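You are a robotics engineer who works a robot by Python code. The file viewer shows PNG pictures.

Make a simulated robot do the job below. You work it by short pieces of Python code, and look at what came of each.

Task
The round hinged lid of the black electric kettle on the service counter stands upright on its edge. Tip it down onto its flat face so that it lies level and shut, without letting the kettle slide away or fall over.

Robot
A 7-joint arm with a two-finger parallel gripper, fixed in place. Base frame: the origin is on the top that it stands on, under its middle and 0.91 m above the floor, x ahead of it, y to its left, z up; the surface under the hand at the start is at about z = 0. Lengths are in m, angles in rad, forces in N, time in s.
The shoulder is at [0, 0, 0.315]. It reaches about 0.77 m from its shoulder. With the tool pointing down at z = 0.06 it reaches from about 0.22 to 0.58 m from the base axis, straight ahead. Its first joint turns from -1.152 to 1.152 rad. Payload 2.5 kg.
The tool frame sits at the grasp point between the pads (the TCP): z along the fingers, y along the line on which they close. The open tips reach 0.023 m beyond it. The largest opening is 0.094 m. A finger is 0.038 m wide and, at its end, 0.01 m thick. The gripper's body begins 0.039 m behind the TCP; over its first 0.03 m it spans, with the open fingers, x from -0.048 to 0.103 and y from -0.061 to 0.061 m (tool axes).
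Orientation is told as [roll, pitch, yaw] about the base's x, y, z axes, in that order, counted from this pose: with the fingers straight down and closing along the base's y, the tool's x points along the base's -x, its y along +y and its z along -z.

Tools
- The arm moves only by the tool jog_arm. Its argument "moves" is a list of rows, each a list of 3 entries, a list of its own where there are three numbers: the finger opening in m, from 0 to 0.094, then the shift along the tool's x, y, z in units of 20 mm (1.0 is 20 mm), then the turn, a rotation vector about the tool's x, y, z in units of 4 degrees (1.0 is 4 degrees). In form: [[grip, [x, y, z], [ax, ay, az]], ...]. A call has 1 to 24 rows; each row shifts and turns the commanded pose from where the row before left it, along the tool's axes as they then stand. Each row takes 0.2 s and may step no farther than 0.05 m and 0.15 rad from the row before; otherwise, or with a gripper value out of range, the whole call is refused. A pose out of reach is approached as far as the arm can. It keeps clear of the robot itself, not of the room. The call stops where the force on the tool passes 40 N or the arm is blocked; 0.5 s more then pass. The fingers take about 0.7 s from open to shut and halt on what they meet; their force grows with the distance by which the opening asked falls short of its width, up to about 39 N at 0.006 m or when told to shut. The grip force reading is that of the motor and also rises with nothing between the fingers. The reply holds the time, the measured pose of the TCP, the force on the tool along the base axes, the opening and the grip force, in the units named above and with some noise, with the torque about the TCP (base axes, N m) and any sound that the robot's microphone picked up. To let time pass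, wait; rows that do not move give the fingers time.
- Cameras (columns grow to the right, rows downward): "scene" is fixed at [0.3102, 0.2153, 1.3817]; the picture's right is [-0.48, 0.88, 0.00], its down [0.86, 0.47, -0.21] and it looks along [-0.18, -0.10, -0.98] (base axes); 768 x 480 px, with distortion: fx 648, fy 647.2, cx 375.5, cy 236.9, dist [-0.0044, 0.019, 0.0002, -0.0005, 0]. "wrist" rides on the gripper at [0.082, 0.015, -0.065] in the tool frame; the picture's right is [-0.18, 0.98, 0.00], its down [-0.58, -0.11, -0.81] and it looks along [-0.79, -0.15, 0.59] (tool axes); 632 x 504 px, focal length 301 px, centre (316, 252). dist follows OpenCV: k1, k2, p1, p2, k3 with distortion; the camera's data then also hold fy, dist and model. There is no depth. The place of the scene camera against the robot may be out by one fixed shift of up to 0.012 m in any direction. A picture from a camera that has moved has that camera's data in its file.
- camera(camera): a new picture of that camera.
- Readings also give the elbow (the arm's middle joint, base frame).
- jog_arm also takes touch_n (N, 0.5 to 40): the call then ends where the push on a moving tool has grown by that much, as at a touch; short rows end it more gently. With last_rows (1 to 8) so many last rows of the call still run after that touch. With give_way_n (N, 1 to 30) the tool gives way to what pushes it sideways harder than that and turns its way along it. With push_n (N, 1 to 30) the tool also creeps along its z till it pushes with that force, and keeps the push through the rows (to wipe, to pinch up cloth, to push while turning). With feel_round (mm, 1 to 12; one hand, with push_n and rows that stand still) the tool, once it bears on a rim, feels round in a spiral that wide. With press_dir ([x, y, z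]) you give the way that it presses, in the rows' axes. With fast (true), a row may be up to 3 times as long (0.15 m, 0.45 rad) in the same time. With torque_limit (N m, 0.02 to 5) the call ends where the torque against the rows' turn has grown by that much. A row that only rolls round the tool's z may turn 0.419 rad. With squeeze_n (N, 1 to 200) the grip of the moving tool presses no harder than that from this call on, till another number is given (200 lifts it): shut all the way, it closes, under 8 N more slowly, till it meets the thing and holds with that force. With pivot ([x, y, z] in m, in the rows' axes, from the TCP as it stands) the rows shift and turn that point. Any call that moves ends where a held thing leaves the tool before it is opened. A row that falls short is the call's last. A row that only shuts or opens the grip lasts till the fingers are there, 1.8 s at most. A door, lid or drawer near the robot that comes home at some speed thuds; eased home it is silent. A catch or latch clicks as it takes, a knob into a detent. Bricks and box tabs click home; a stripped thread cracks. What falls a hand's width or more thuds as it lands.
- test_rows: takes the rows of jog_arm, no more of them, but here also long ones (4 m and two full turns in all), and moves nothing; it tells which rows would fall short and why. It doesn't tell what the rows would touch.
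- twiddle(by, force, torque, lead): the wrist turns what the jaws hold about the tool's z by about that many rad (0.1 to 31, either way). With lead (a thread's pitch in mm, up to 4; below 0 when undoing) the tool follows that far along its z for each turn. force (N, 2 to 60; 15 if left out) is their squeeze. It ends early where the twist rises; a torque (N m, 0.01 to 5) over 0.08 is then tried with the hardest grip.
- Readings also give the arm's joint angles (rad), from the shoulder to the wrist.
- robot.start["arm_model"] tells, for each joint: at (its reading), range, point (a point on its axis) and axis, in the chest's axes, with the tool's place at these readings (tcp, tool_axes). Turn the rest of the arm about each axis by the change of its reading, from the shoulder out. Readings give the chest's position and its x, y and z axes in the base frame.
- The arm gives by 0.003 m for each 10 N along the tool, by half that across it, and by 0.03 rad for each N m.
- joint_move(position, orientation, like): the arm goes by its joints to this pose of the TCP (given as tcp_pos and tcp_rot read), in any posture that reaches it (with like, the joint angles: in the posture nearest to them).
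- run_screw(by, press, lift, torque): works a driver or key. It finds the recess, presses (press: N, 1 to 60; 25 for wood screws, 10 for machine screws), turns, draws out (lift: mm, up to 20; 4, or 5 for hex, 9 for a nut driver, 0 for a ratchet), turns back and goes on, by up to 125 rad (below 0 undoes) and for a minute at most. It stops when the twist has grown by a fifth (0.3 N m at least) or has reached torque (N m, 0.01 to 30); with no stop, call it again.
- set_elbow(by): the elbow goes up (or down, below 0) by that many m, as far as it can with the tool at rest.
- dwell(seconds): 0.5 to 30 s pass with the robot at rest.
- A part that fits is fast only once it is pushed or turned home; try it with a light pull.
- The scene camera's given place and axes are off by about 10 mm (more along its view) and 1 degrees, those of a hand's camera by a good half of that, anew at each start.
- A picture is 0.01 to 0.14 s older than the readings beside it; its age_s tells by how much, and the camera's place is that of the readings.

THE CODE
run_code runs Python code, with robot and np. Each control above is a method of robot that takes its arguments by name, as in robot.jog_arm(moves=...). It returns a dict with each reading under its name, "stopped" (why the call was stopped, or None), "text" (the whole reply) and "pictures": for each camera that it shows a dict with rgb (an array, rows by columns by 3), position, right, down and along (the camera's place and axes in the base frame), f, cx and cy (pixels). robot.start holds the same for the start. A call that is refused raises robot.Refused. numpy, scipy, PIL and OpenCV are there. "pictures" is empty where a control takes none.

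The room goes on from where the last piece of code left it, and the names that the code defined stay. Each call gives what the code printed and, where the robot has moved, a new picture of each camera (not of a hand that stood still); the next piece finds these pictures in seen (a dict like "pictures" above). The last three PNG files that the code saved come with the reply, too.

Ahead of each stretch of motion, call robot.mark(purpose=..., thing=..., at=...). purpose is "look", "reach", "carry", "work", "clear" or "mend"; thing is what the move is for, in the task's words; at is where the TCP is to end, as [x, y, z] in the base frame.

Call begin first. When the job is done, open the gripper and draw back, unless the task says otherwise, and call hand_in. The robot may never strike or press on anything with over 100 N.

Request:
begin()

```text
The code runs in /workdir/runs/start0.
clock: 0.0
tcp_pos: [0.3978, 0.0477, 0.4756]
tcp_rot: [0.0, 0.0, 0.0]
contact_force: [0.2, -0.5, -0.3]
moment: [0.0, 0.03, -0.05]
width: 0.0939
finger_force: 0.0
joint angles: [-0.119, 0.264, 0.005, 1.232, -0.002, 1.646, 0.122]
elbow: [0.1045, 0.0118, 0.5974]
chest position: [-0.0001, 0.0005, 0.3153]
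chest axes: [[1.0, -0.0004, 0.0], [0.0004, 1.0, 0.0], [0.0, 0.0, 1.0]]
at 0 s; pictures: scene, wrist
```

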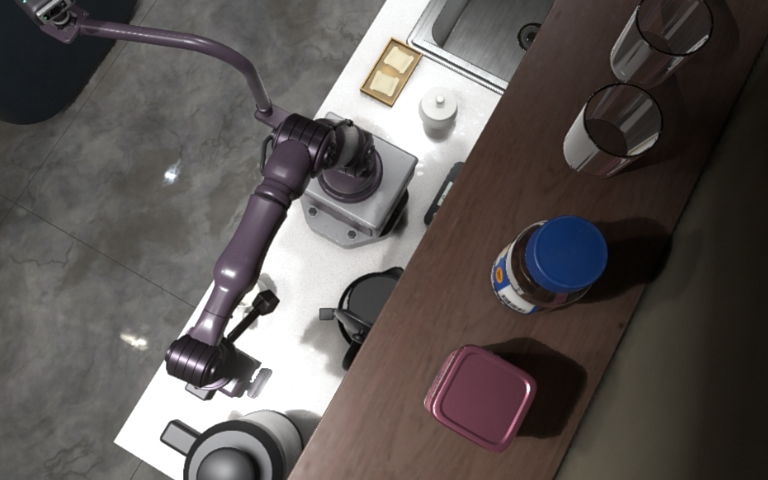

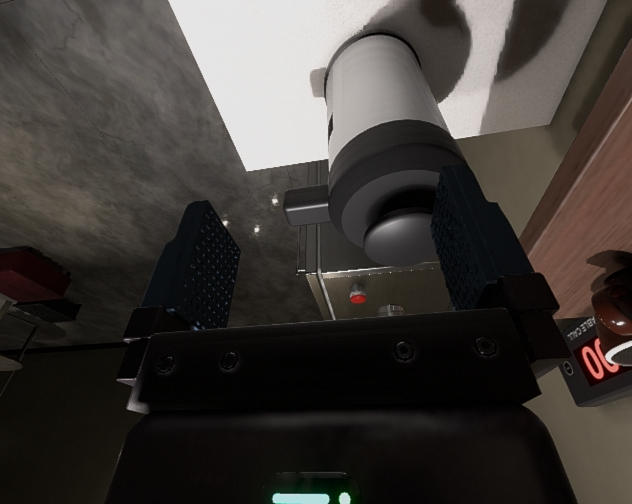

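```python
from PIL import Image
import cv2, json
s=robot.start
print({k:v for k,v in s.items() if k not in('pictures',)})
for c,p in s['pictures'].items(): print(c,{k:v for k,v in p.items() if k!='rgb'})
im=s['pictures']['scene']['rgb']
Image.fromarray(im).crop((290,230,450,390)).resize((960,960),Image.LANCZOS).save('a.png')
Image.fromarray(im).resize((1536,960),Image.LANCZOS).save('b.png')
```

```text
{'stopped': None, 'text': 'clock: 0.0\ntcp_pos: [0.3978, 0.0477, 0.4756]\ntcp_rot: [0.0, 0.0, 0.0]\ncontact_force: [0.2, -0.5, -0.3]\nmoment: [0.0, 0.03, -0.05]\nwidth: 0.0939\nfinger_force: 0.0\njoint angles: [-0.119, 0.264, 0.005, 1.232, -0.002, 1.646, 0.122]\nelbow: [0.1045, 0.0118, 0.5974]\nchest position: [-0.0001, 0.0005, 0.3153]\nchest axes: [[1.0, -0.0004, 0.0], [0.0004, 1.0, 0.0], [0.0, 0.0, 1.0]]', 'clock': 0.0, 'tcp_pos': [0.3978, 0.0477, 0.4756], 'tcp_rot': [0.0, 0.0, 0.0], 'contact_force': [0.2, -0.5, -0.3], 'moment': [0.0, 0.03, -0.05], 'width': 0.0939, 'finger_force': 0.0, 'joint angles': [-0.119, 0.264, 0.005, 1.232, -0.002, 1.646, 0.122], 'elbow': [0.1045, 0.0118, 0.5974], 'chest position': [-0.0001, 0.0005, 0.3153], 'chest axes': [[1.0, -0.0004, 0.0], [0.0004, 1.0, 0.0], [0.0, 0.0, 1.0]], 'arm_model': {'at': [-0.11816, 0.26285, 0.00436, 1.23203, -0.00122, 1.64672, 0.12287], 'range': [[-1.11701, 1.11701], [-1.46608, 2.05949], [-2.56563, 2.56563], [0.03491, 2.56563], [-2.86234, 2.86234], [-2.00713, 2.00713], [-3.00197, 3.00197]], 'point': [[0.0, 0.0, -0.115], [0.0, 0.0, 0.0], [0.0232, 0.0028, 0.0869], [0.1036, 0.0124, 0.2826], [0.1966, 0.0238, 0.3172], [0.3985, 0.0486, 0.3326], [0.3985, 0.0486, 0.2686]], 'axis': [[0.0, 0.0, -1.0], [-0.1179, 0.993, 0.0], [0.258, 0.0306, 0.9657], [-0.1221, 0.9925, 0.0012], [0.9897, 0.1217, 0.0758], [-0.1221, 0.9925, 0.0], [0.0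, 0.0, -1.0]], 'slides': [False, False, False, False, False, False, False], 'tcp': [0.3985, 0.0486, 0.1616], 'tool_axes': [[-1.0, 0.0005, 0.0], [0.0005, 1.0, 0.0], [0.0, 0.0, -1.0]]}}
scene {'position': array([0.3102, 0.2153, 1.3817]), 'right': array([-0.4757,  0.8796,  0.    ]), 'down': array([ 0.8606,  0.4655, -0.2069]), 'along': array([-0.182 , -0.0984, -0.9784]), 'f': 648.0, 'cx': 375.5, 'cy': 236.9, 'fy': 647.2, 'dist': array([-0.0044,  0.019 ,  0.0002, -0.0005,  0.    ]), 'model': 'radial', 'age_s': 0.04}
wrist {'position': array([0.3192, 0.0638, 0.541 ]), 'right': array([1.847e-01, 9.827e-01, 7.000e-04]), 'down': array([ 0.5811, -0.1098,  0.8064]), 'along': array([ 0.7926, -0.1486, -0.5914]), 'f': 301.4, 'cx': 316.0, 'cy': 252.0, 'age_s': 0.048}
at 0 s; pictures: a.png, b.png
```

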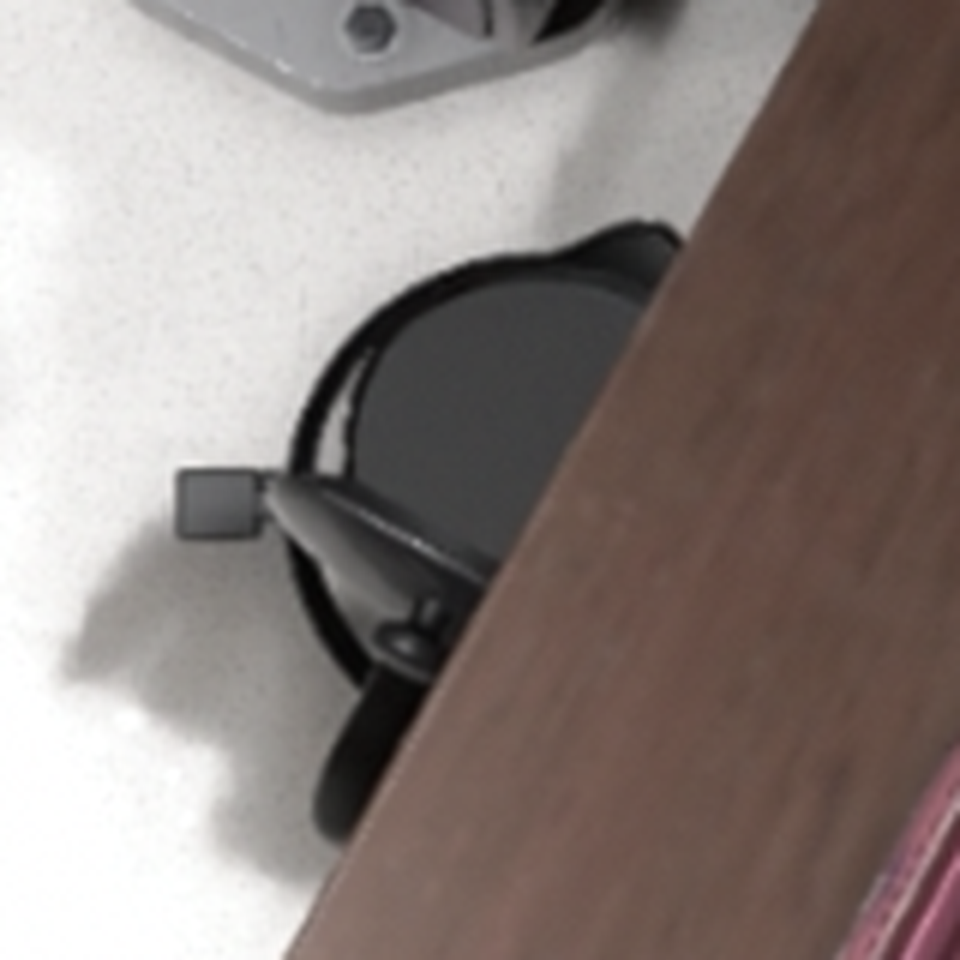

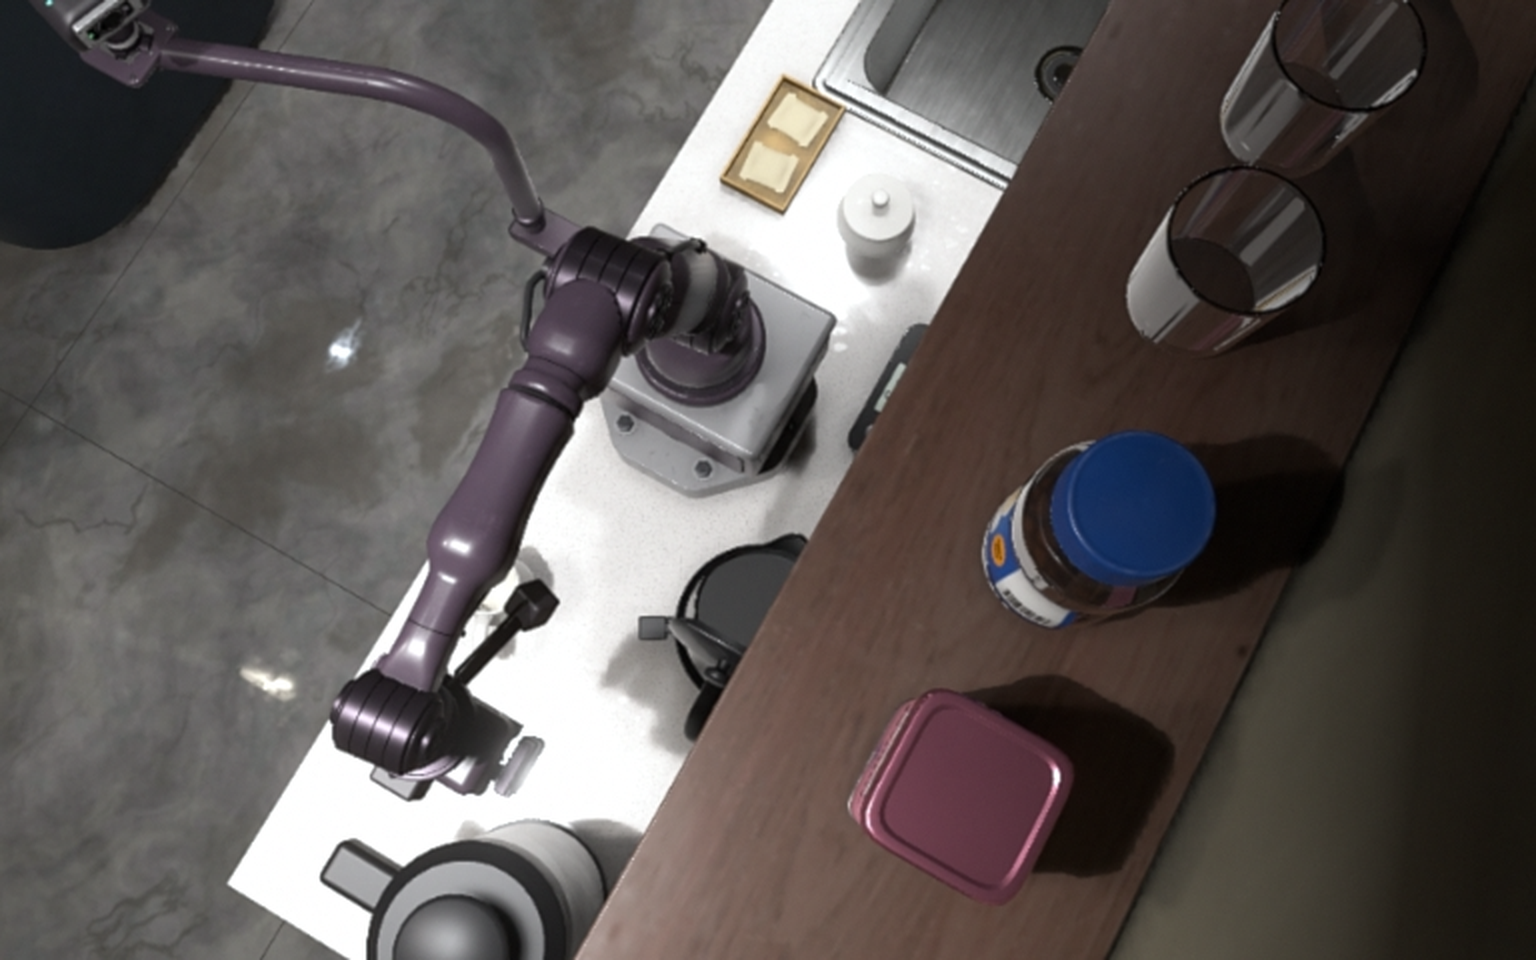

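```python
from scipy.spatial.transform import Rotation as Rot
np.set_printoptions(precision=4,suppress=True)
def ray(p,u,v):
    if 'dist' in p:
        K=np.array([[p['f'],0,p['cx']],[0,p['fy'],p['cy']],[0,0,1]])
        x,y=cv2.undistortPoints(np.array([[[u,v]]],float),K,np.array(p['dist']))[0,0]
    else: x,y=(u-p['cx'])/p['f'],(v-p['cy'])/p['f']
    d=p['along']+x*p['right']+y*p['down']
    return np.array(p['position']),d/np.linalg.norm(d)
def atz(p,u,v,z):
    o,d=ray(p,u,v); return o+d*(z-o[2])/d[2]
def proj(p,P):
    q=np.array(P)-p['position']; z=q@p['along']
    return np.stack([p['cx']+p['f']*(q@p['right'])/z,p['cy']+p.get('fy',p['f'])*(q@p['down'])/z],-1)
def tri(rs):
    A=np.zeros((3,3));b=np.zeros(3)
    for o,d in rs:
        M=np.eye(3)-np.outer(d,d);A+=M;b+=M@o
    P=np.linalg.solve(A,b)
    return P,[float(np.linalg.norm(np.cross(P-o,d))) for o,d in rs]
S0=s['pictures']['scene'];W0=s['pictures']['wrist']
for n,(u,v) in dict(spout=(399,268),lidL=(335,311),knob=(358,337),handle=(348,368),tab=(326,314),rimL=(338,310),ctr=(377,307)).items():
    print(n,[atz(S0,u,v,z) for z in (0,0.15,0.25)])
print('corner',atz(S0,114,441,0),atz(W0,247,171,0),tri([ray(S0,114,441),ray(W0,247,171)]))
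print('flask top',tri([ray(S0,226,474),ray(W0,403,240)]))
print('flask spout',tri([ray(S0,166,429),ray(W0,285,208)]))
# shelf edge
def plane(p,a,b):
    o,d1=ray(p,*a);_,d2=ray(p,*b);n=np.cross(d1,d2);n/=np.linalg.norm(n);return n,n@o
n1,c1=plane(S0,(555,0),(288,480))
n2,c2=plane(W0,(632,42),(519,238))
for x in (0.1,0.3,0.6):
    print('shelf',np.linalg.solve(np.array([n1,n2,[1,0,0]]),[c1,c2,x]))
Image.fromarray(W0['rgb']).resize((1264,1008),Image.LANCZOS).save('a.png')
```

```text
spout [array([0.0895, 0.1536, 0.    ]), array([0.1134, 0.1603, 0.15  ]), array([0.1294, 0.1648, 0.25  ])]
lidL [array([0.2361, 0.0773, 0.    ]), array([0.2441, 0.0923, 0.15  ]), array([0.2495, 0.1023, 0.25  ])]
knob [array([0.2609, 0.1467, 0.    ]), array([0.2662, 0.1542, 0.15  ]), array([0.2698, 0.1591, 0.25  ])]
handle [array([0.3271, 0.1592, 0.    ]), array([0.3253, 0.1653, 0.15  ]), array([0.3241, 0.1694, 0.25  ])]
tab [array([0.2508, 0.0636, 0.    ]), array([0.2572, 0.0801, 0.15  ]), array([0.2615, 0.091 , 0.25  ])]
rimL [array([0.2312, 0.0819, 0.    ]), array([0.2398, 0.0964, 0.15  ]), array([0.2455, 0.106 , 0.25  ])]
ctr [array([0.1861, 0.1519, 0.    ]), array([0.1996, 0.1588, 0.15  ]), array([0.2086, 0.1634, 0.25  ])]
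corner [ 0.6822 -0.1903  0.    ] [ 0.7169 -0.1665  0.    ] (array([ 0.6685, -0.1558,  0.0633]), [0.015836302743026207, 0.015836302743026245])
flask top (array([0.54  , 0.0958, 0.376 ]), [0.00546933736040972, 0.00546933736040973])
flask spout (array([ 0.5453, -0.0249,  0.3091]), [0.011815892707790815, 0.011815892707790808])
shelf [0.1    0.1816 0.4018]
shelf [0.3    0.1789 0.4033]
shelf [0.6    0.1749 0.4056]
at 0 s; pictures: a.png
```

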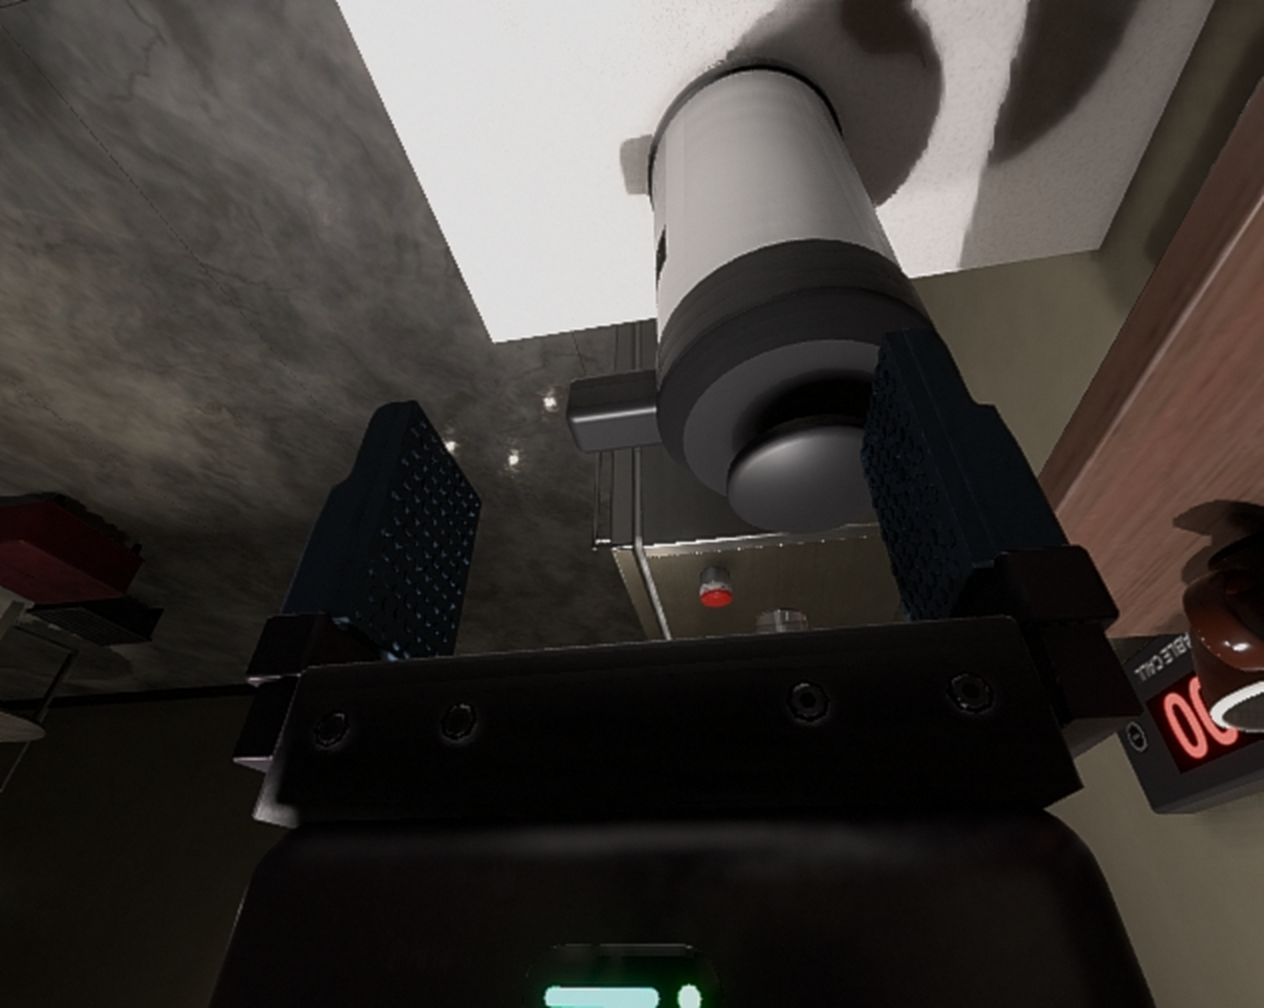

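```python
R0=np.diag([-1.,1,-1])
def Rof(rpy): return Rot.from_euler('xyz',rpy).as_matrix()@R0
def rpy(R): return Rot.from_matrix(R@R0.T).as_euler('xyz')
def Rdir(d,xh):
    z=np.array(d,float);z/=np.linalg.norm(z);x=np.array(xh,float);x-=z*(x@z);x/=np.linalg.norm(x)
    return np.stack([x,np.cross(z,x),z],1)
def rows_from(poses,p,R,grip):
    out=[]
    for i,(q,Q) in enumerate(poses):
        g=grip[i] if hasattr(grip,'__len__') else grip
        out.append([float(g),(R.T@(q-p)/0.02).tolist(),(Rot.from_matrix(R.T@Q).as_rotvec()/np.radians(4)).tolist()])
        p,R=q,Q
    return out
def line(p,R,q,Q,n,ease=0.5):
    rv=Rot.from_matrix(R.T@Q).as_rotvec();o=[]
    for i in range(1,n+1):
        t=i/n;t=(1-ease)*t+ease*(3*t*t-2*t**3)
        o.append((p+(q-p)*t,R@Rot.from_rotvec(rv*t).as_matrix()))
    return o
p0=np.array(s['tcp_pos']);Rs=Rof(s['tcp_rot'])
camT={k:Rs.T@W0[k] for k in('right','down','along')};camP=np.array([0.082,0.015,-0.065])
def camat(p,R):
    c={k:R@v for k,v in camT.items()};c.update(position=p+R@camP,f=301.4,cx=316,cy=252);return c
pts=np.array([[0.2,0.09,0],[0.2,0.16,0.15],[0.12,0.16,0.17],[0.25,0.16,0.18],[0.25,0.16,0.3],[0.33,0.165,0.12],[0.25,0.064,0]])
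for q,d,xh in [((0.33,0.05,0.38),(-0.25,0.05,-1),(0,-1,0)),((0.33,0.06,0.38),(-0.3,0.1,-1),(0.1,-1,0)),((0.33,0.06,0.38),(-0.3,0.15,-1),(0.2,-1,0))]:
    Q=Rdir(d,xh);print(q,rpy(Q),proj(camat(np.array(q),Q),pts).round().tolist())
q1=np.array([0.33,0.055,0.375]);Q1=Rdir((-0.28,0.06,-1),(0.1,-1,0))
rows=rows_from(line(p0,Rs,q1,Q1,15),p0,Rs,np.linspace(0.085,0,15))
print(robot.test_rows(moves=rows)['text'])
```

```text
(0.33, 0.05, 0.38) [ 0.2453 -0.047   1.559 ] [[348.0, -19.0], [397.0, 101.0], [478.0, 86.0], [362.0, 131.0], [412.0, 213.0], [279.0, 127.0], [302.0, -35.0]]
(0.33, 0.06, 0.38) [ 0.283  -0.1188  1.636 ] [[329.0, -47.0], [377.0, 85.0], [457.0, 76.0], [343.0, 114.0], [394.0, 201.0], [255.0, 106.0], [282.0, -71.0]]
(0.33, 0.06, 0.38) [ 0.2637 -0.1899  1.7173] [[331.0, -70.0], [372.0, 77.0], [449.0, 75.0], [335.0, 104.0], [383.0, 197.0], [244.0, 86.0], [283.0, -103.0]]
every row is in reach
at 0 s; pictures: scene, wrist
```

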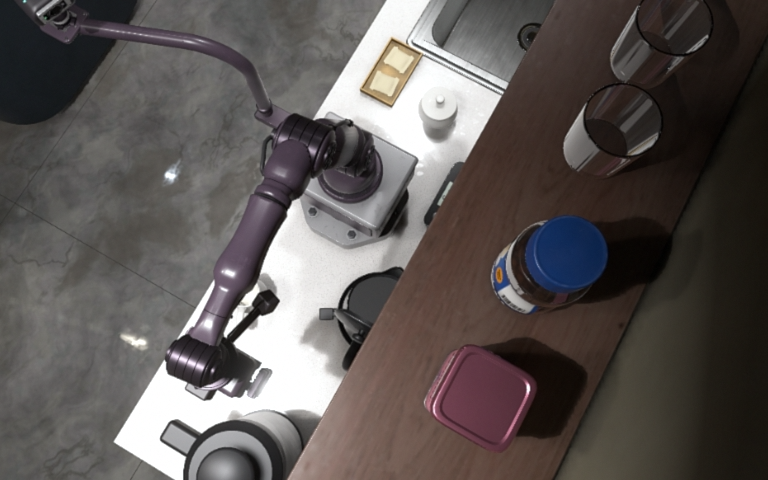

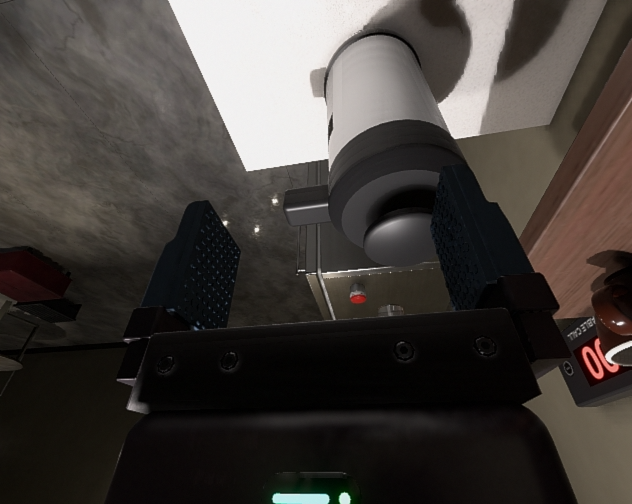

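```python
robot.mark(purpose="reach",thing="the kettle's lid",at=q1.tolist())
r=robot.jog_arm(moves=rows);print(r['text'])
```

```text
clock: 3.5
tcp_pos: [0.3296, 0.0552, 0.3754]
tcp_rot: [0.263, -0.08, 1.653]
contact_force: [-0.3, 0.7, 0.0]
moment: [0.0, 0.0, -0.03]
width: 0.0
finger_force: 30.0
joint angles: [0.037, 0.195, 0.183, 1.682, 0.059, 1.525, -1.524]
elbow: [0.0842, 0.0016, 0.6036]
joints allow a turn about the tool's z of: [4.538, -1.571]
chest position: [-0.0001, 0.0005, 0.3153]
chest axes: [[1.0, 0.0, 0.0], [0.0, 1.0, 0.0], [0.0, 0.0, 1.0]]
at 4 s; pictures: scene, wrist
```

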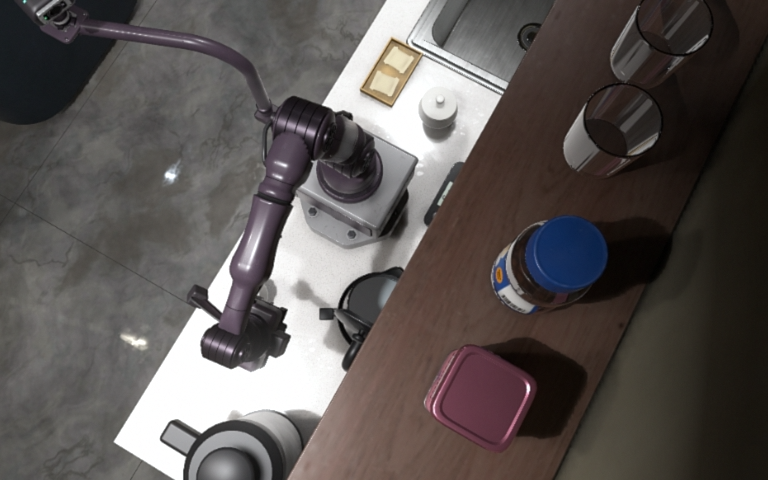

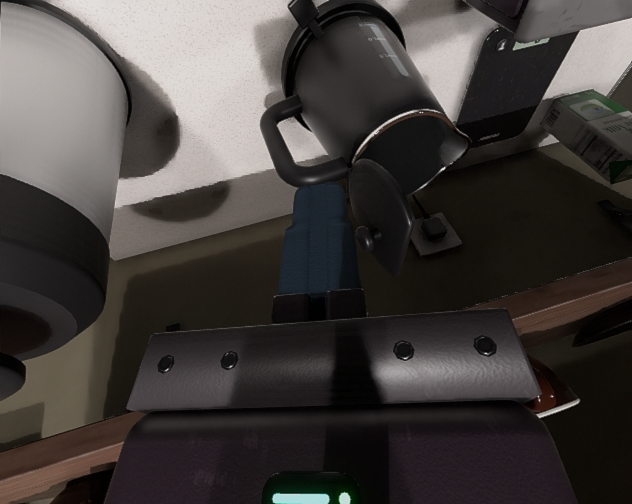

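```python
def avg(cam,n=6):
    ps=[robot.camera(camera=cam)['pictures'][cam] for _ in range(n)]
    p=dict(ps[0]);p['rgb']=np.mean([q['rgb'].astype(float) for q in ps],0)
    for k in('position','right','down','along'):p[k]=np.mean([q[k] for q in ps],0)
    return p
def zoom(p,box,k,name,gam=0.6,curves=(),grid=10):
    im=(255*(np.clip(p['rgb'],0,255)/255.)**gam).astype(np.uint8)
    x0,y0,x1,y1=box
    z=cv2.resize(im[y0:y1,x0:x1],None,fx=k,fy=k,interpolation=cv2.INTER_CUBIC)
    f=lambda u,v:(int(round((u-x0+.5)*k)),int(round((v-y0+.5)*k)))
    for u in range(-(-x0//grid)*grid,x1,grid):
        cv2.putText(z,str(u),(f(u,0)[0]-12,12),0,0.4,(255,255,0),1)
        for v in range(-(-y0//grid)*grid,y1,grid): cv2.circle(z,f(u,v),1,(255,255,0),-1)
    for v in range(-(-y0//grid)*grid,y1,grid): cv2.putText(z,str(v),(0,f(0,v)[1]+4),0,0.4,(255,255,0),1)
    for P,c in curves:
        for u,v in np.atleast_2d(proj(p,P)): cv2.circle(z,f(u,v),2,c,-1)
    Image.fromarray(z).save(name)
W1=avg('wrist');S1=avg('scene')
zoom(W1,(310,90,480,290),6,'a.png');zoom(S1,(310,255,420,380),9,'b.png');zoom(W1,(0,0,632,504),2,'c.png',grid=50)
```

```text
at 4 s; pictures: a.png, b.png, c.png
```

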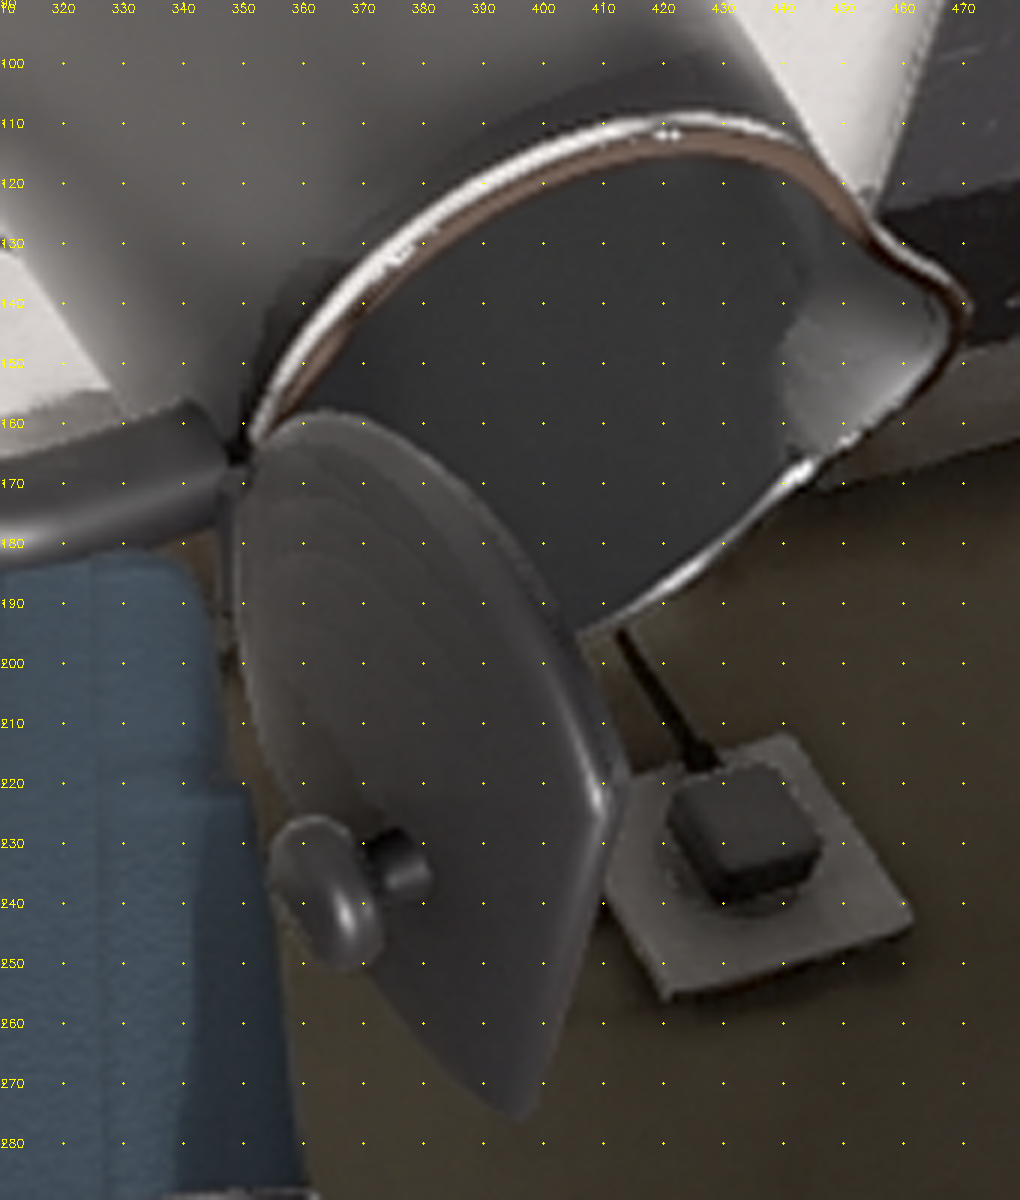

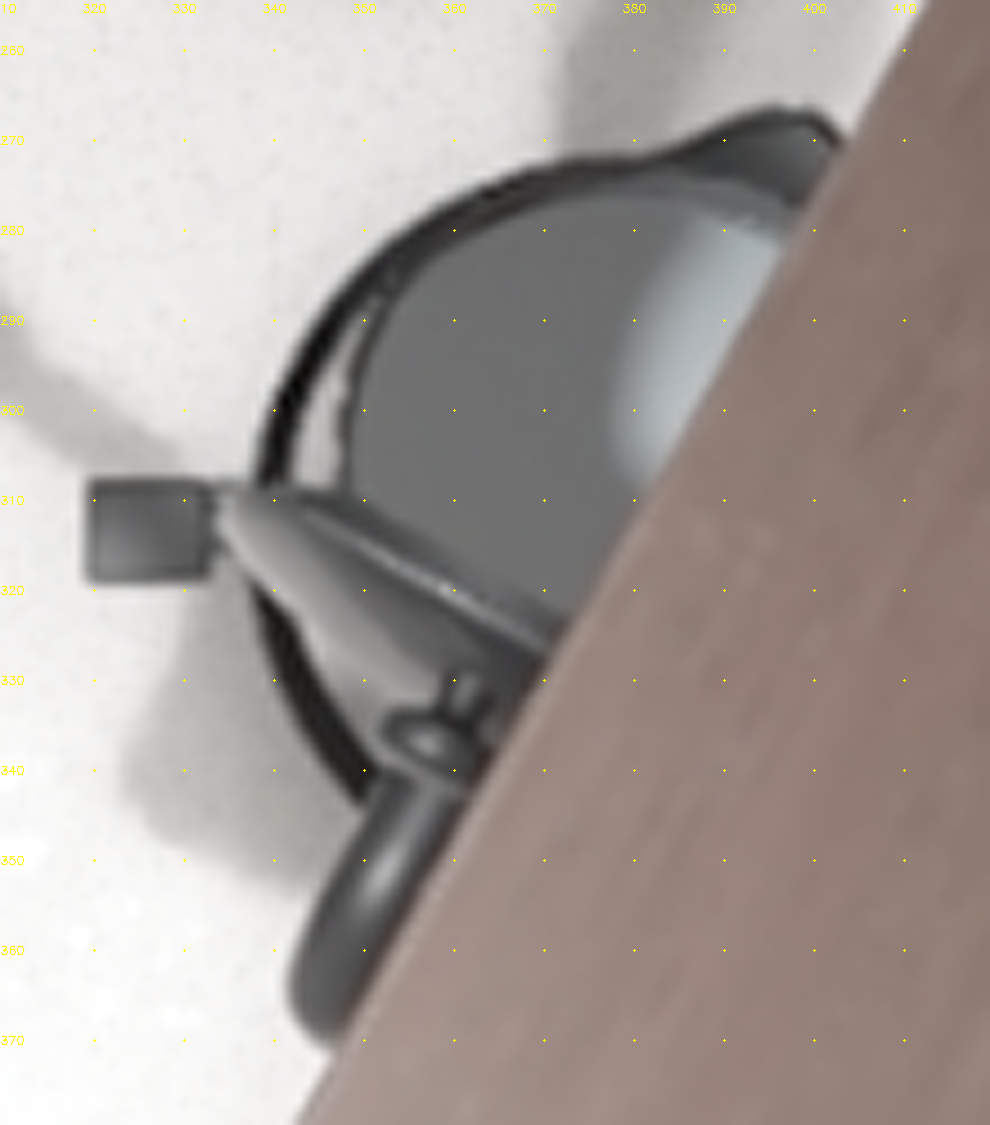

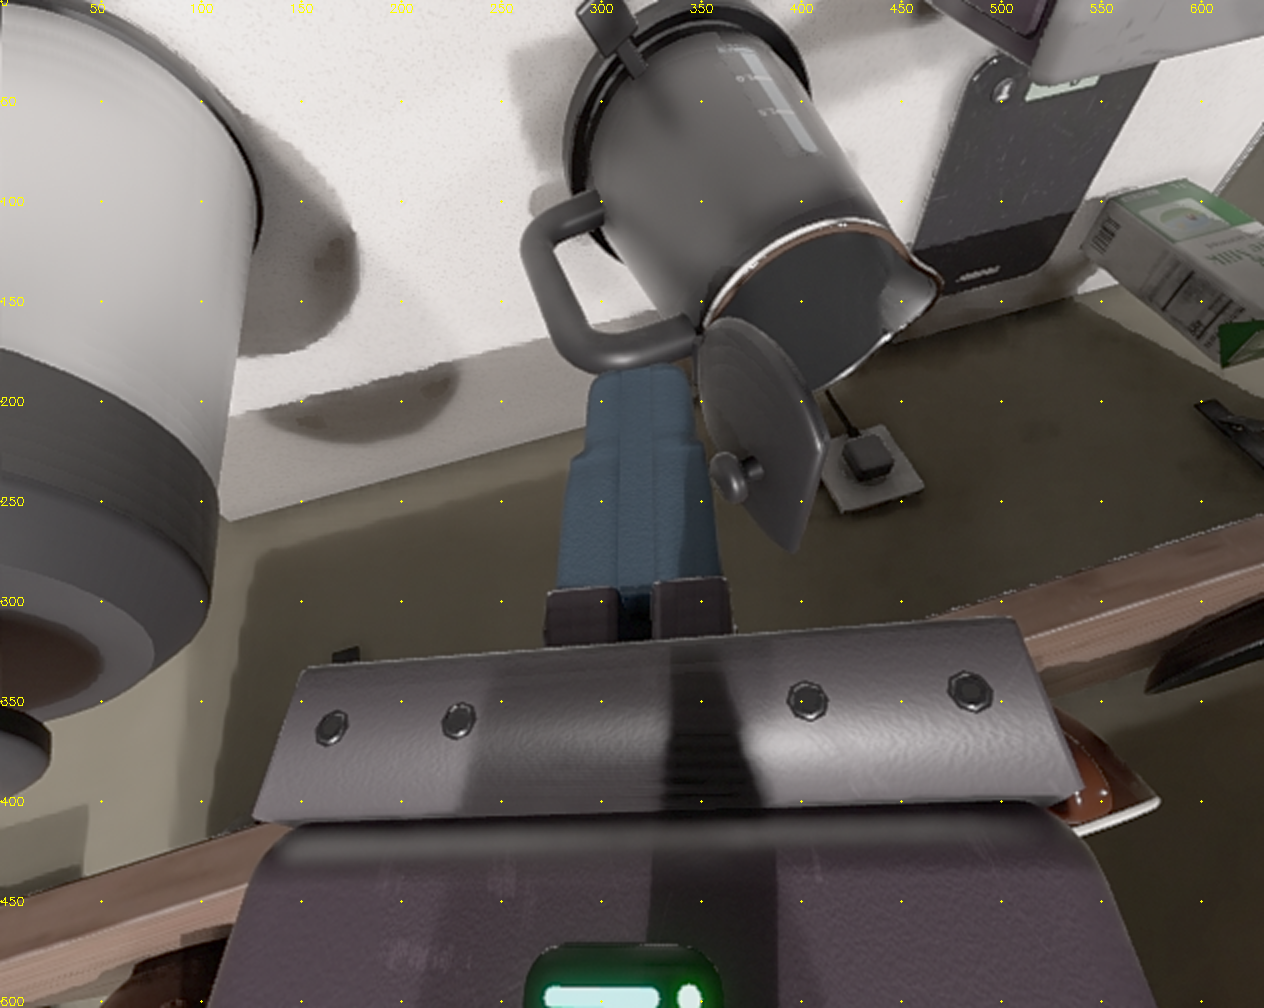

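```python
for n,(a,b) in dict(spout=((399,266.8),(471,141)),knob=((358.5,336.5),(364,238)),stem=((361.5,330),(378,233)),sw=((326,313.5),(302.5,12)),hcorner=((347,363),(291,174))).items():
    print(n,tri([ray(S1,*a),ray(W1,*b)]))
n3,c3=plane(W1,(0,450),(632,256));n4,c4=plane(W1,(0,489),(632,289))
n2b,c2b=plane(W0,(632,97),(527,253))
for x in (0.1,0.3,0.6):
    print('shelf lower',np.linalg.solve(np.array([n1,n3,[1,0,0]]),[c1,c3,x]),np.linalg.solve(np.array([n2,n3,[1,0,0]]),[c2,c3,x]),'upper',np.linalg.solve(np.array([n1,n4,[1,0,0]]),[c1,c4,x]),np.linalg.solve(np.array([n2b,n4,[1,0,0]]),[c2b,c4,x]))
def atx(p,u,v,x):
    o,d=ray(p,u,v); return o+d*(x-o[0])/d[0]
for uv in [(352,166),(362,158),(378,163),(395,180),(406,197),(414,219),(410,240),(398,275),(385,267),(372,252)]:
    print(uv,atx(W1,*uv,0.245),atx(W1,*uv,0.255))
for z in(0.17,0.185,0.2):
    P=np.array([atz(W1,u,v,z) for u,v in [(354,160),(363,146),(378,131),(400,117),(422,111),(440,115),(450,124),(441,169),(424,185),(410,193)]])
    A=np.c_[2*P[:,:2],np.ones(len(P))];c=np.linalg.lstsq(A,(P[:,:2]**2).sum(1),rcond=None)[0];print(z,c[:2],np.sqrt(c[2]+c[:2]@c[:2]),np.linalg.norm(P[:,:2]-c[:2],axis=1))
print(W1['position'])
zoom(S1,(170,270,310,390),7,'b.png',curves=[(np.array([r['tcp_pos'],W1['position']]),(255,0,0))])
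zoom(S0,(150,280,300,420),7,'a.png',curves=[(np.array([p0+[dx,dy,-0.023] for dx in(-.019,0,.019) for dy in(-.047,.047)]+[p0+[0,0,0.171]]),(255,0,0))])
```

```text
spout (array([0.1316, 0.1688, 0.2263]), [0.00985084185033185, 0.009850841850331834])
knob (array([0.2773, 0.164 , 0.3077]), [0.006722978806370817, 0.006722978806370753])
stem (array([0.2654, 0.1635, 0.307 ]), [0.006638814802014597, 0.006638814802014542])
sw (array([0.2629, 0.0778, 0.1041]), [0.009055062134465719, 0.009055062134465703])
hcorner (array([0.32  , 0.1626, 0.2184]), [0.002309372960071252, 0.0023093729600711993])
shelf lower [0.1    0.1807 0.3786] [0.1    0.207  0.3714] upper [0.1    0.1816 0.4004] [0.1    0.2048 0.3964]
shelf lower [0.3    0.178  0.3786] [0.3    0.206  0.3709] upper [0.3    0.1788 0.4001] [0.3    0.201  0.3963]
shelf lower [0.6    0.1738 0.3787] [0.6    0.2044 0.3702] upper [0.6    0.1746 0.3998] [0.6    0.1954 0.3962]
(352, 166) [0.245  0.2169 0.1707] [0.255  0.1913 0.1982]
(362, 158) [0.245  0.182  0.2005] [0.255  0.1601 0.2249]
(378, 163) [0.245  0.158  0.2387] [0.255  0.1385 0.2592]
(395, 180) [0.245  0.1483 0.2728] [0.255  0.1298 0.2897]
(406, 197) [0.245  0.1477 0.2933] [0.255  0.1293 0.3081]
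(414, 219) [0.245  0.155  0.3102] [0.255  0.1358 0.3232]
(410, 240) [0.245  0.1793 0.3128] [0.255  0.1576 0.3255]
(398, 275) [0.245  0.2436 0.3104] [0.255  0.2152 0.3234]
(385, 267) [0.245  0.2703 0.2842] [0.255  0.2392 0.2999]
(372, 252) [0.245  0.2914 0.2484] [0.255  0.2581 0.2678]
0.17 [0.179  0.2336] 0.06693816223577562 [0.0678 0.0668 0.0663 0.0669 0.0675 0.0664 0.0665 0.0683 0.0673 0.0655]
0.185 [0.1882 0.2187] 0.06315919184233727 [0.064  0.0631 0.0625 0.0632 0.0637 0.0626 0.0627 0.0644 0.0635 0.0618]
0.2 [0.1973 0.2039] 0.05938022144889836 [0.0602 0.0593 0.0588 0.0594 0.0599 0.0589 0.059  0.0606 0.0597 0.0581]
[ 0.3414 -0.0299  0.4357]
at 4 s; pictures: b.png, a.png
```

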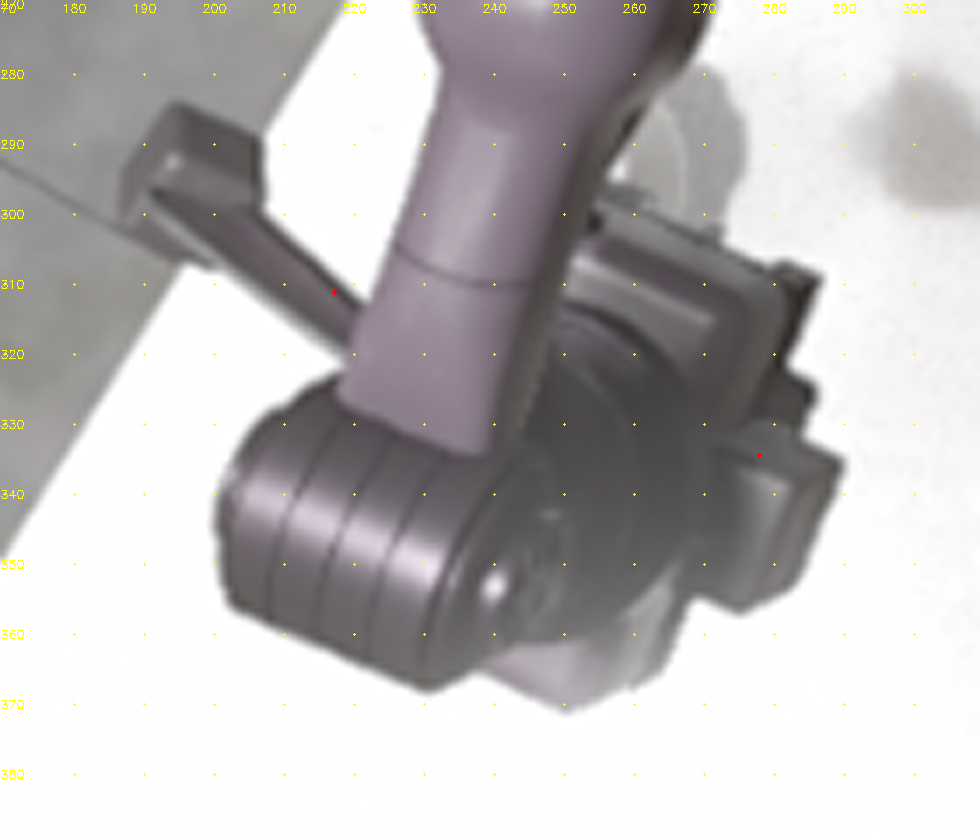

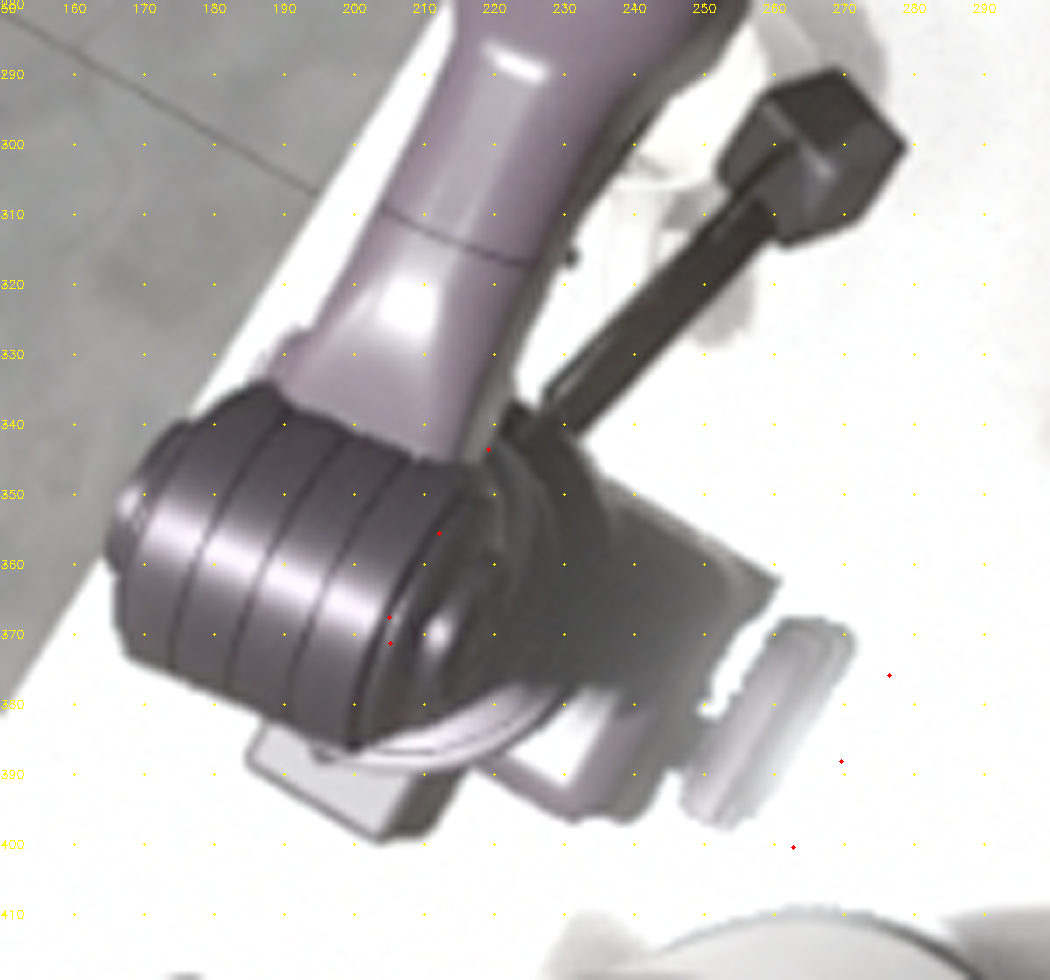

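```python
from scipy.optimize import least_squares
p1=np.array(r['tcp_pos']);R1=Rof(r['tcp_rot'])
def adjS(e):
    c=dict(S1);M=Rot.from_rotvec(e[3:6]).as_matrix()
    for k in('right','down','along'):c[k]=M@S1[k]
    c['position']=S1['position']+e[:3];return c
def adjW(W,R,e):
    c=dict(W);M=Rot.from_rotvec(R@e[3:6]).as_matrix()
    for k in('right','down','along'):c[k]=M@W[k]
    c['position']=W['position']+R@e[:3];return c
views={'W0':(W0,Rs),'W1':(W1,R1)}
obs=dict(spout={'S':(399,266.8),'W1':(471,141)},knob={'S':(358.5,336.5),'W1':(364,238)},stem={'S':(361.5,330),'W1':(378,233)},sw={'S':(326,313.5),'W1':(302.5,12)},
 corner={'S':(114,441.5),'W0':(246.5,171)},fs1={'S':(172,419.5),'W0':(283.5,207)},fs2={'S':(160,439),'W0':(290,225)},bs={'W0':(550.5,124),'W1':(113,260)})
known=[('S',p0+[0,0,0.171],(193,360.5),2),('S',p1-0.171*R1[:,2],(223.5,345),2)]
def solve():
    names=list(obs)
    def cams(x):
        c={k:adjW(W,R,x[6:12]) for k,(W,R) in views.items()};c['S']=adjS(x[:6]);return c
    c0=cams(np.zeros(12))
    x0=np.r_[np.zeros(12),0.2,0.37,0.395,np.concatenate([tri([ray(c0[k],*uv) for k,uv in obs[n].items()])[0] for n in names])]
    def res(x):
        c=cams(x);o=[x[:3]/[.008,.008,.014],x[3:6]/0.012,x[6:9]/.004,x[9:12]/0.007]
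        for i,n in enumerate(names):
            P=x[15+3*i:18+3*i]
            for k,uv in obs[n].items():o.append((proj(c[k],P)-uv)/1.2)
            if n=='corner':o.append([P[2]/0.002])
        for k,P,uv,sg in known:o.append((proj(c[k],P)-uv)/sg)
        ys,zl,zu=x[12:15]
        for k,uvs,z in [('S',[(555,0),(288,480)],zu),('W0',[(632,40),(519,238)],zl),('W0',[(632,97),(527,253)],zu),('W1',[(0,450),(632,256)],zl),('W1',[(0,489),(632,289)],zu)]:
            a,b=proj(c[k],np.array([[0.35,ys,z],[0.5,ys,z]]));t=(b-a)/np.linalg.norm(b-a)
            o.append([((u-a[0])*t[1]-(v-a[1])*t[0])/2.5 for u,v in uvs])
        return np.concatenate(o)
    L=least_squares(res,x0);x=L.x
    print('cost',L.cost,'cam',x[:12],'shelf',x[12:15])
    P={n:x[15+3*i:18+3*i] for i,n in enumerate(names)}
    for n in P:print(n,P[n])
    return cams(x),P,x
C,P,xx=solve()
for z in(0.2,0.21,0.22):
    Pp=np.array([atz(C['W1'],u,v,z) for u,v in [(354,160),(363,146),(378,131),(400,117),(422,111),(440,115),(450,124),(441,169),(424,185),(410,193)]])
    A=np.c_[2*Pp[:,:2],np.ones(len(Pp))];c=np.linalg.lstsq(A,(Pp[:,:2]**2).sum(1),rcond=None)[0];print(z,c[:2],np.sqrt(c[2]+c[:2]@c[:2]))
for a in [(343,310),(347,313),(352,316),(359,320)]:print(a,tri([ray(C['S'],*a),ray(C['W1'],411,221)]))
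for uv in [(334,309),(347,312),(370,326)]:print(uv,atz(C['S'],*uv,0.27),atz(C['S'],*uv,0.31))
print(atz(C['W1'],398,275,0.31),atz(C['W1'],411,221,0.31))
print(proj(C['S'],np.array([[0,0,0.15],[0,0,0.315]])))
```

```text
cost 13.089452689043936 cam [-0.0059  0.0124  0.0035  0.007  -0.0112  0.0082  0.0079 -0.0023  0.0023
  0.004   0.01   -0.0035] shelf [0.2005 0.3665 0.3885]
spout [0.1264 0.1798 0.2024]
knob [0.2779 0.1812 0.2856]
stem [0.265  0.1801 0.2853]
sw [0.2625 0.0889 0.041 ]
corner [ 0.6985 -0.167   0.0003]
fs1 [ 0.5392 -0.0184  0.298 ]
fs2 [ 0.5756 -0.0205  0.2923]
bs [0.6875 0.4304 0.0116]
0.2 [0.203  0.1873] 0.057341625684737024
0.21 [0.2091 0.1777] 0.05487295819444516
0.22 [0.2151 0.168 ] 0.052404290704153096
(343, 310) (array([0.2526, 0.1387, 0.3106]), [0.000806205377542758, 0.000806205377542806])
(347, 313) (array([0.2515, 0.1457, 0.3062]), [0.0013987587220920484, 0.001398758722092043])
(352, 316) (array([0.2496, 0.1541, 0.3009]), [0.003556664365383805, 0.003556664365383819])
(359, 320) (array([0.2468, 0.1659, 0.2934]), [0.006442398250566088, 0.006442398250566054])
(334, 309) [0.2558 0.1206 0.27  ] [0.2576 0.1245 0.31  ]
(347, 312) [0.2495 0.1427 0.27  ] [0.2515 0.1458 0.31  ]
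(370, 326) [0.2514 0.1888 0.27  ] [0.2533 0.1902 0.31  ]
[0.2507 0.2222 0.31  ] [0.2529 0.1398 0.31  ]
[[348.5794 171.5234]
 [344.7705 143.6535]]
at 4 s; pictures: none, as the robot has not moved
```

```python
def toolray(uv,p,R):
    o,d=ray(C['S'],*uv);return R.T@(o-p),R.T@d
for a,b in [((184.5,388),(274,355)),((203,400),(282,338)),((210,399),(290,336)),((265,302),(198,296))]:
    print(tri([toolray(a,p0,Rs),toolray(b,p1,R1)]))
def Rtp(t,ph):
    t,ph=np.radians([t,ph]);return Rdir((-np.sin(ph)*np.cos(t),np.sin(t),-np.cos(ph)*np.cos(t)),(0,-1,0))
body=np.array([[x,y,z] for x in(-0.05,0,0.05) for y in np.linspace(-0.061,0.061,7) for z in np.linspace(-0.039,-0.21,18)])
def shelfclear(p,R):
    B=p+body@R.T;dy=np.maximum(0.2-B[:,1],0);dz=np.maximum(np.maximum(0.365-B[:,2],B[:,2]-0.39),0)
    return np.hypot(dy,dz).min()
for t,ph,tip in [(32,35,(0.312,0.178,0.283)),(36,35,(0.312,0.176,0.283)),(38,30,(0.312,0.176,0.283)),(36,30,(0.26,0.178,0.29)),(22,15,(0.183,0.18,0.226)),(26,15,(0.183,0.18,0.226))]:
    R=Rtp(t,ph);p=np.array(tip)-0.023*R[:,2];print(t,ph,p,'clear',shelfclear(p,R),'wrist',p-0.171*R[:,2])
Q2=Rtp(36,32);q2=np.array((0.314,0.175,0.284))-0.023*Q2[:,2]
path=line(p1,R1,q2,Q2,10,0.8);print([round(shelfclear(*a),3) for a in path])
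rows=rows_from(path,p1,R1,0.0)
Q3=Rtp(25,15);q3=np.array((0.183,0.18,0.222))-0.023*Q3[:,2]
print(robot.test_rows(moves=rows+rows_from(line(q2,Q2,q3,Q3,8),q2,Q2,0.0))['text'])
```

```text
(array([-0.0451, -0.0131, -0.085 ]), [6.136203734518657e-06, 6.136203734540335e-06])
(array([-0.0465,  0.0142, -0.0846]), [0.00035536141938220426, 0.0003553614193822224])
(array([-0.0476,  0.0127, -0.0483]), [0.0017897598739594488, 0.001789759873959454])
(array([ 0.0945,  0.0171, -0.0771]), [0.0010139836123479863, 0.0010139836123479926])
32 35 [0.3232 0.1658 0.299 ] clear 0.012452589574637435 wrist [0.4064 0.0752 0.4178]
36 35 [0.3227 0.1625 0.2982] clear 0.019991835923385992 wrist [0.402  0.062  0.4116]
38 30 [0.3211 0.1618 0.2987] clear 0.02277047378985475 wrist [0.3884 0.0566 0.4154]
36 30 [0.2693 0.1645 0.3061] clear 0.01799183592338599 wrist [0.3385 0.064  0.4259]
22 15 [0.1885 0.1714 0.2466] clear 0.016352771127409762 wrist [0.2296 0.1073 0.3997]
26 15 [0.1884 0.1699 0.246 ] clear 0.023906948680863845 wrist [0.2281 0.095  0.3944]
[np.float64(0.088), np.float64(0.082), np.float64(0.074), np.float64(0.065), np.float64(0.056), np.float64(0.047), np.float64(0.038), np.float64(0.03), np.float64(0.024), np.float64(0.021)]
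every row is in reach
at 4 s; pictures: scene, wrist
```

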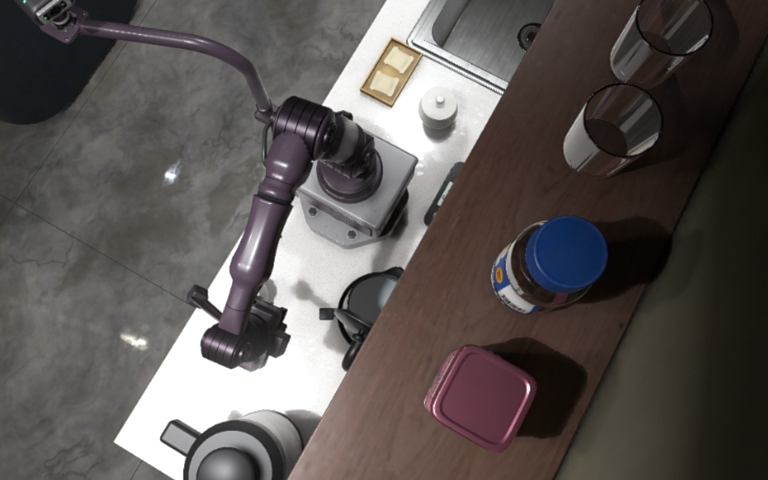

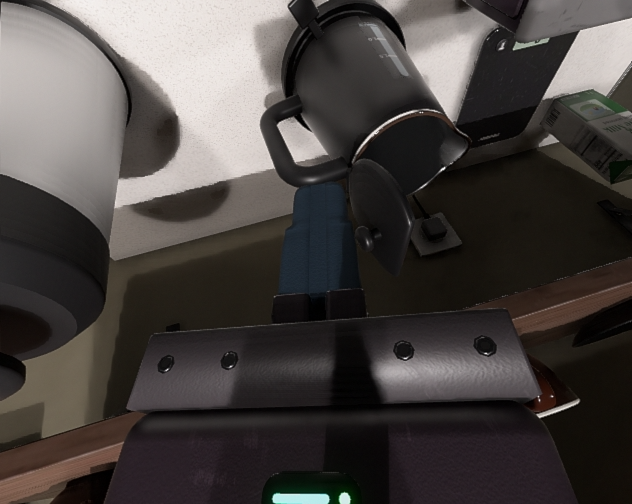

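```python
robot.mark(purpose="reach",thing="the kettle's lid",at=q2.tolist())
r=robot.jog_arm(moves=rows);print(r['text'])
p2=np.array(r['tcp_pos']);R2=Rof(r['tcp_rot'])
W2=avg('wrist');S2=avg('scene')
zoom(adjW(W2,R2,xx[6:12]),(0,0,632,504),2,'a.png',grid=50,curves=[(np.array([P['knob'],P['stem'],P['spout']]),(255,0,0))])
zoom(S2,(290,255,420,400),8,'b.png')
```

```text
clock: 6.0
tcp_pos: [0.326, 0.1625, 0.2998]
tcp_rot: [0.663, -0.525, 1.194]
contact_force: [-0.1, 0.4, -0.1]
moment: [0.01, -0.02, 0.01]
width: 0.0
finger_force: 30.7
joint angles: [0.063, 0.435, 0.265, 1.801, 0.634, 1.365, -1.456]
elbow: [0.1491, -0.0038, 0.5789]
joints allow a turn about the tool's z of: [4.712, -2.967]
chest position: [-0.0001, 0.0005, 0.3153]
chest axes: [[1.0, 0.0, 0.0], [0.0, 1.0, 0.0], [0.0, 0.0, 1.0]]
at 6 s; pictures: scene, wrist, a.png, b.png
```

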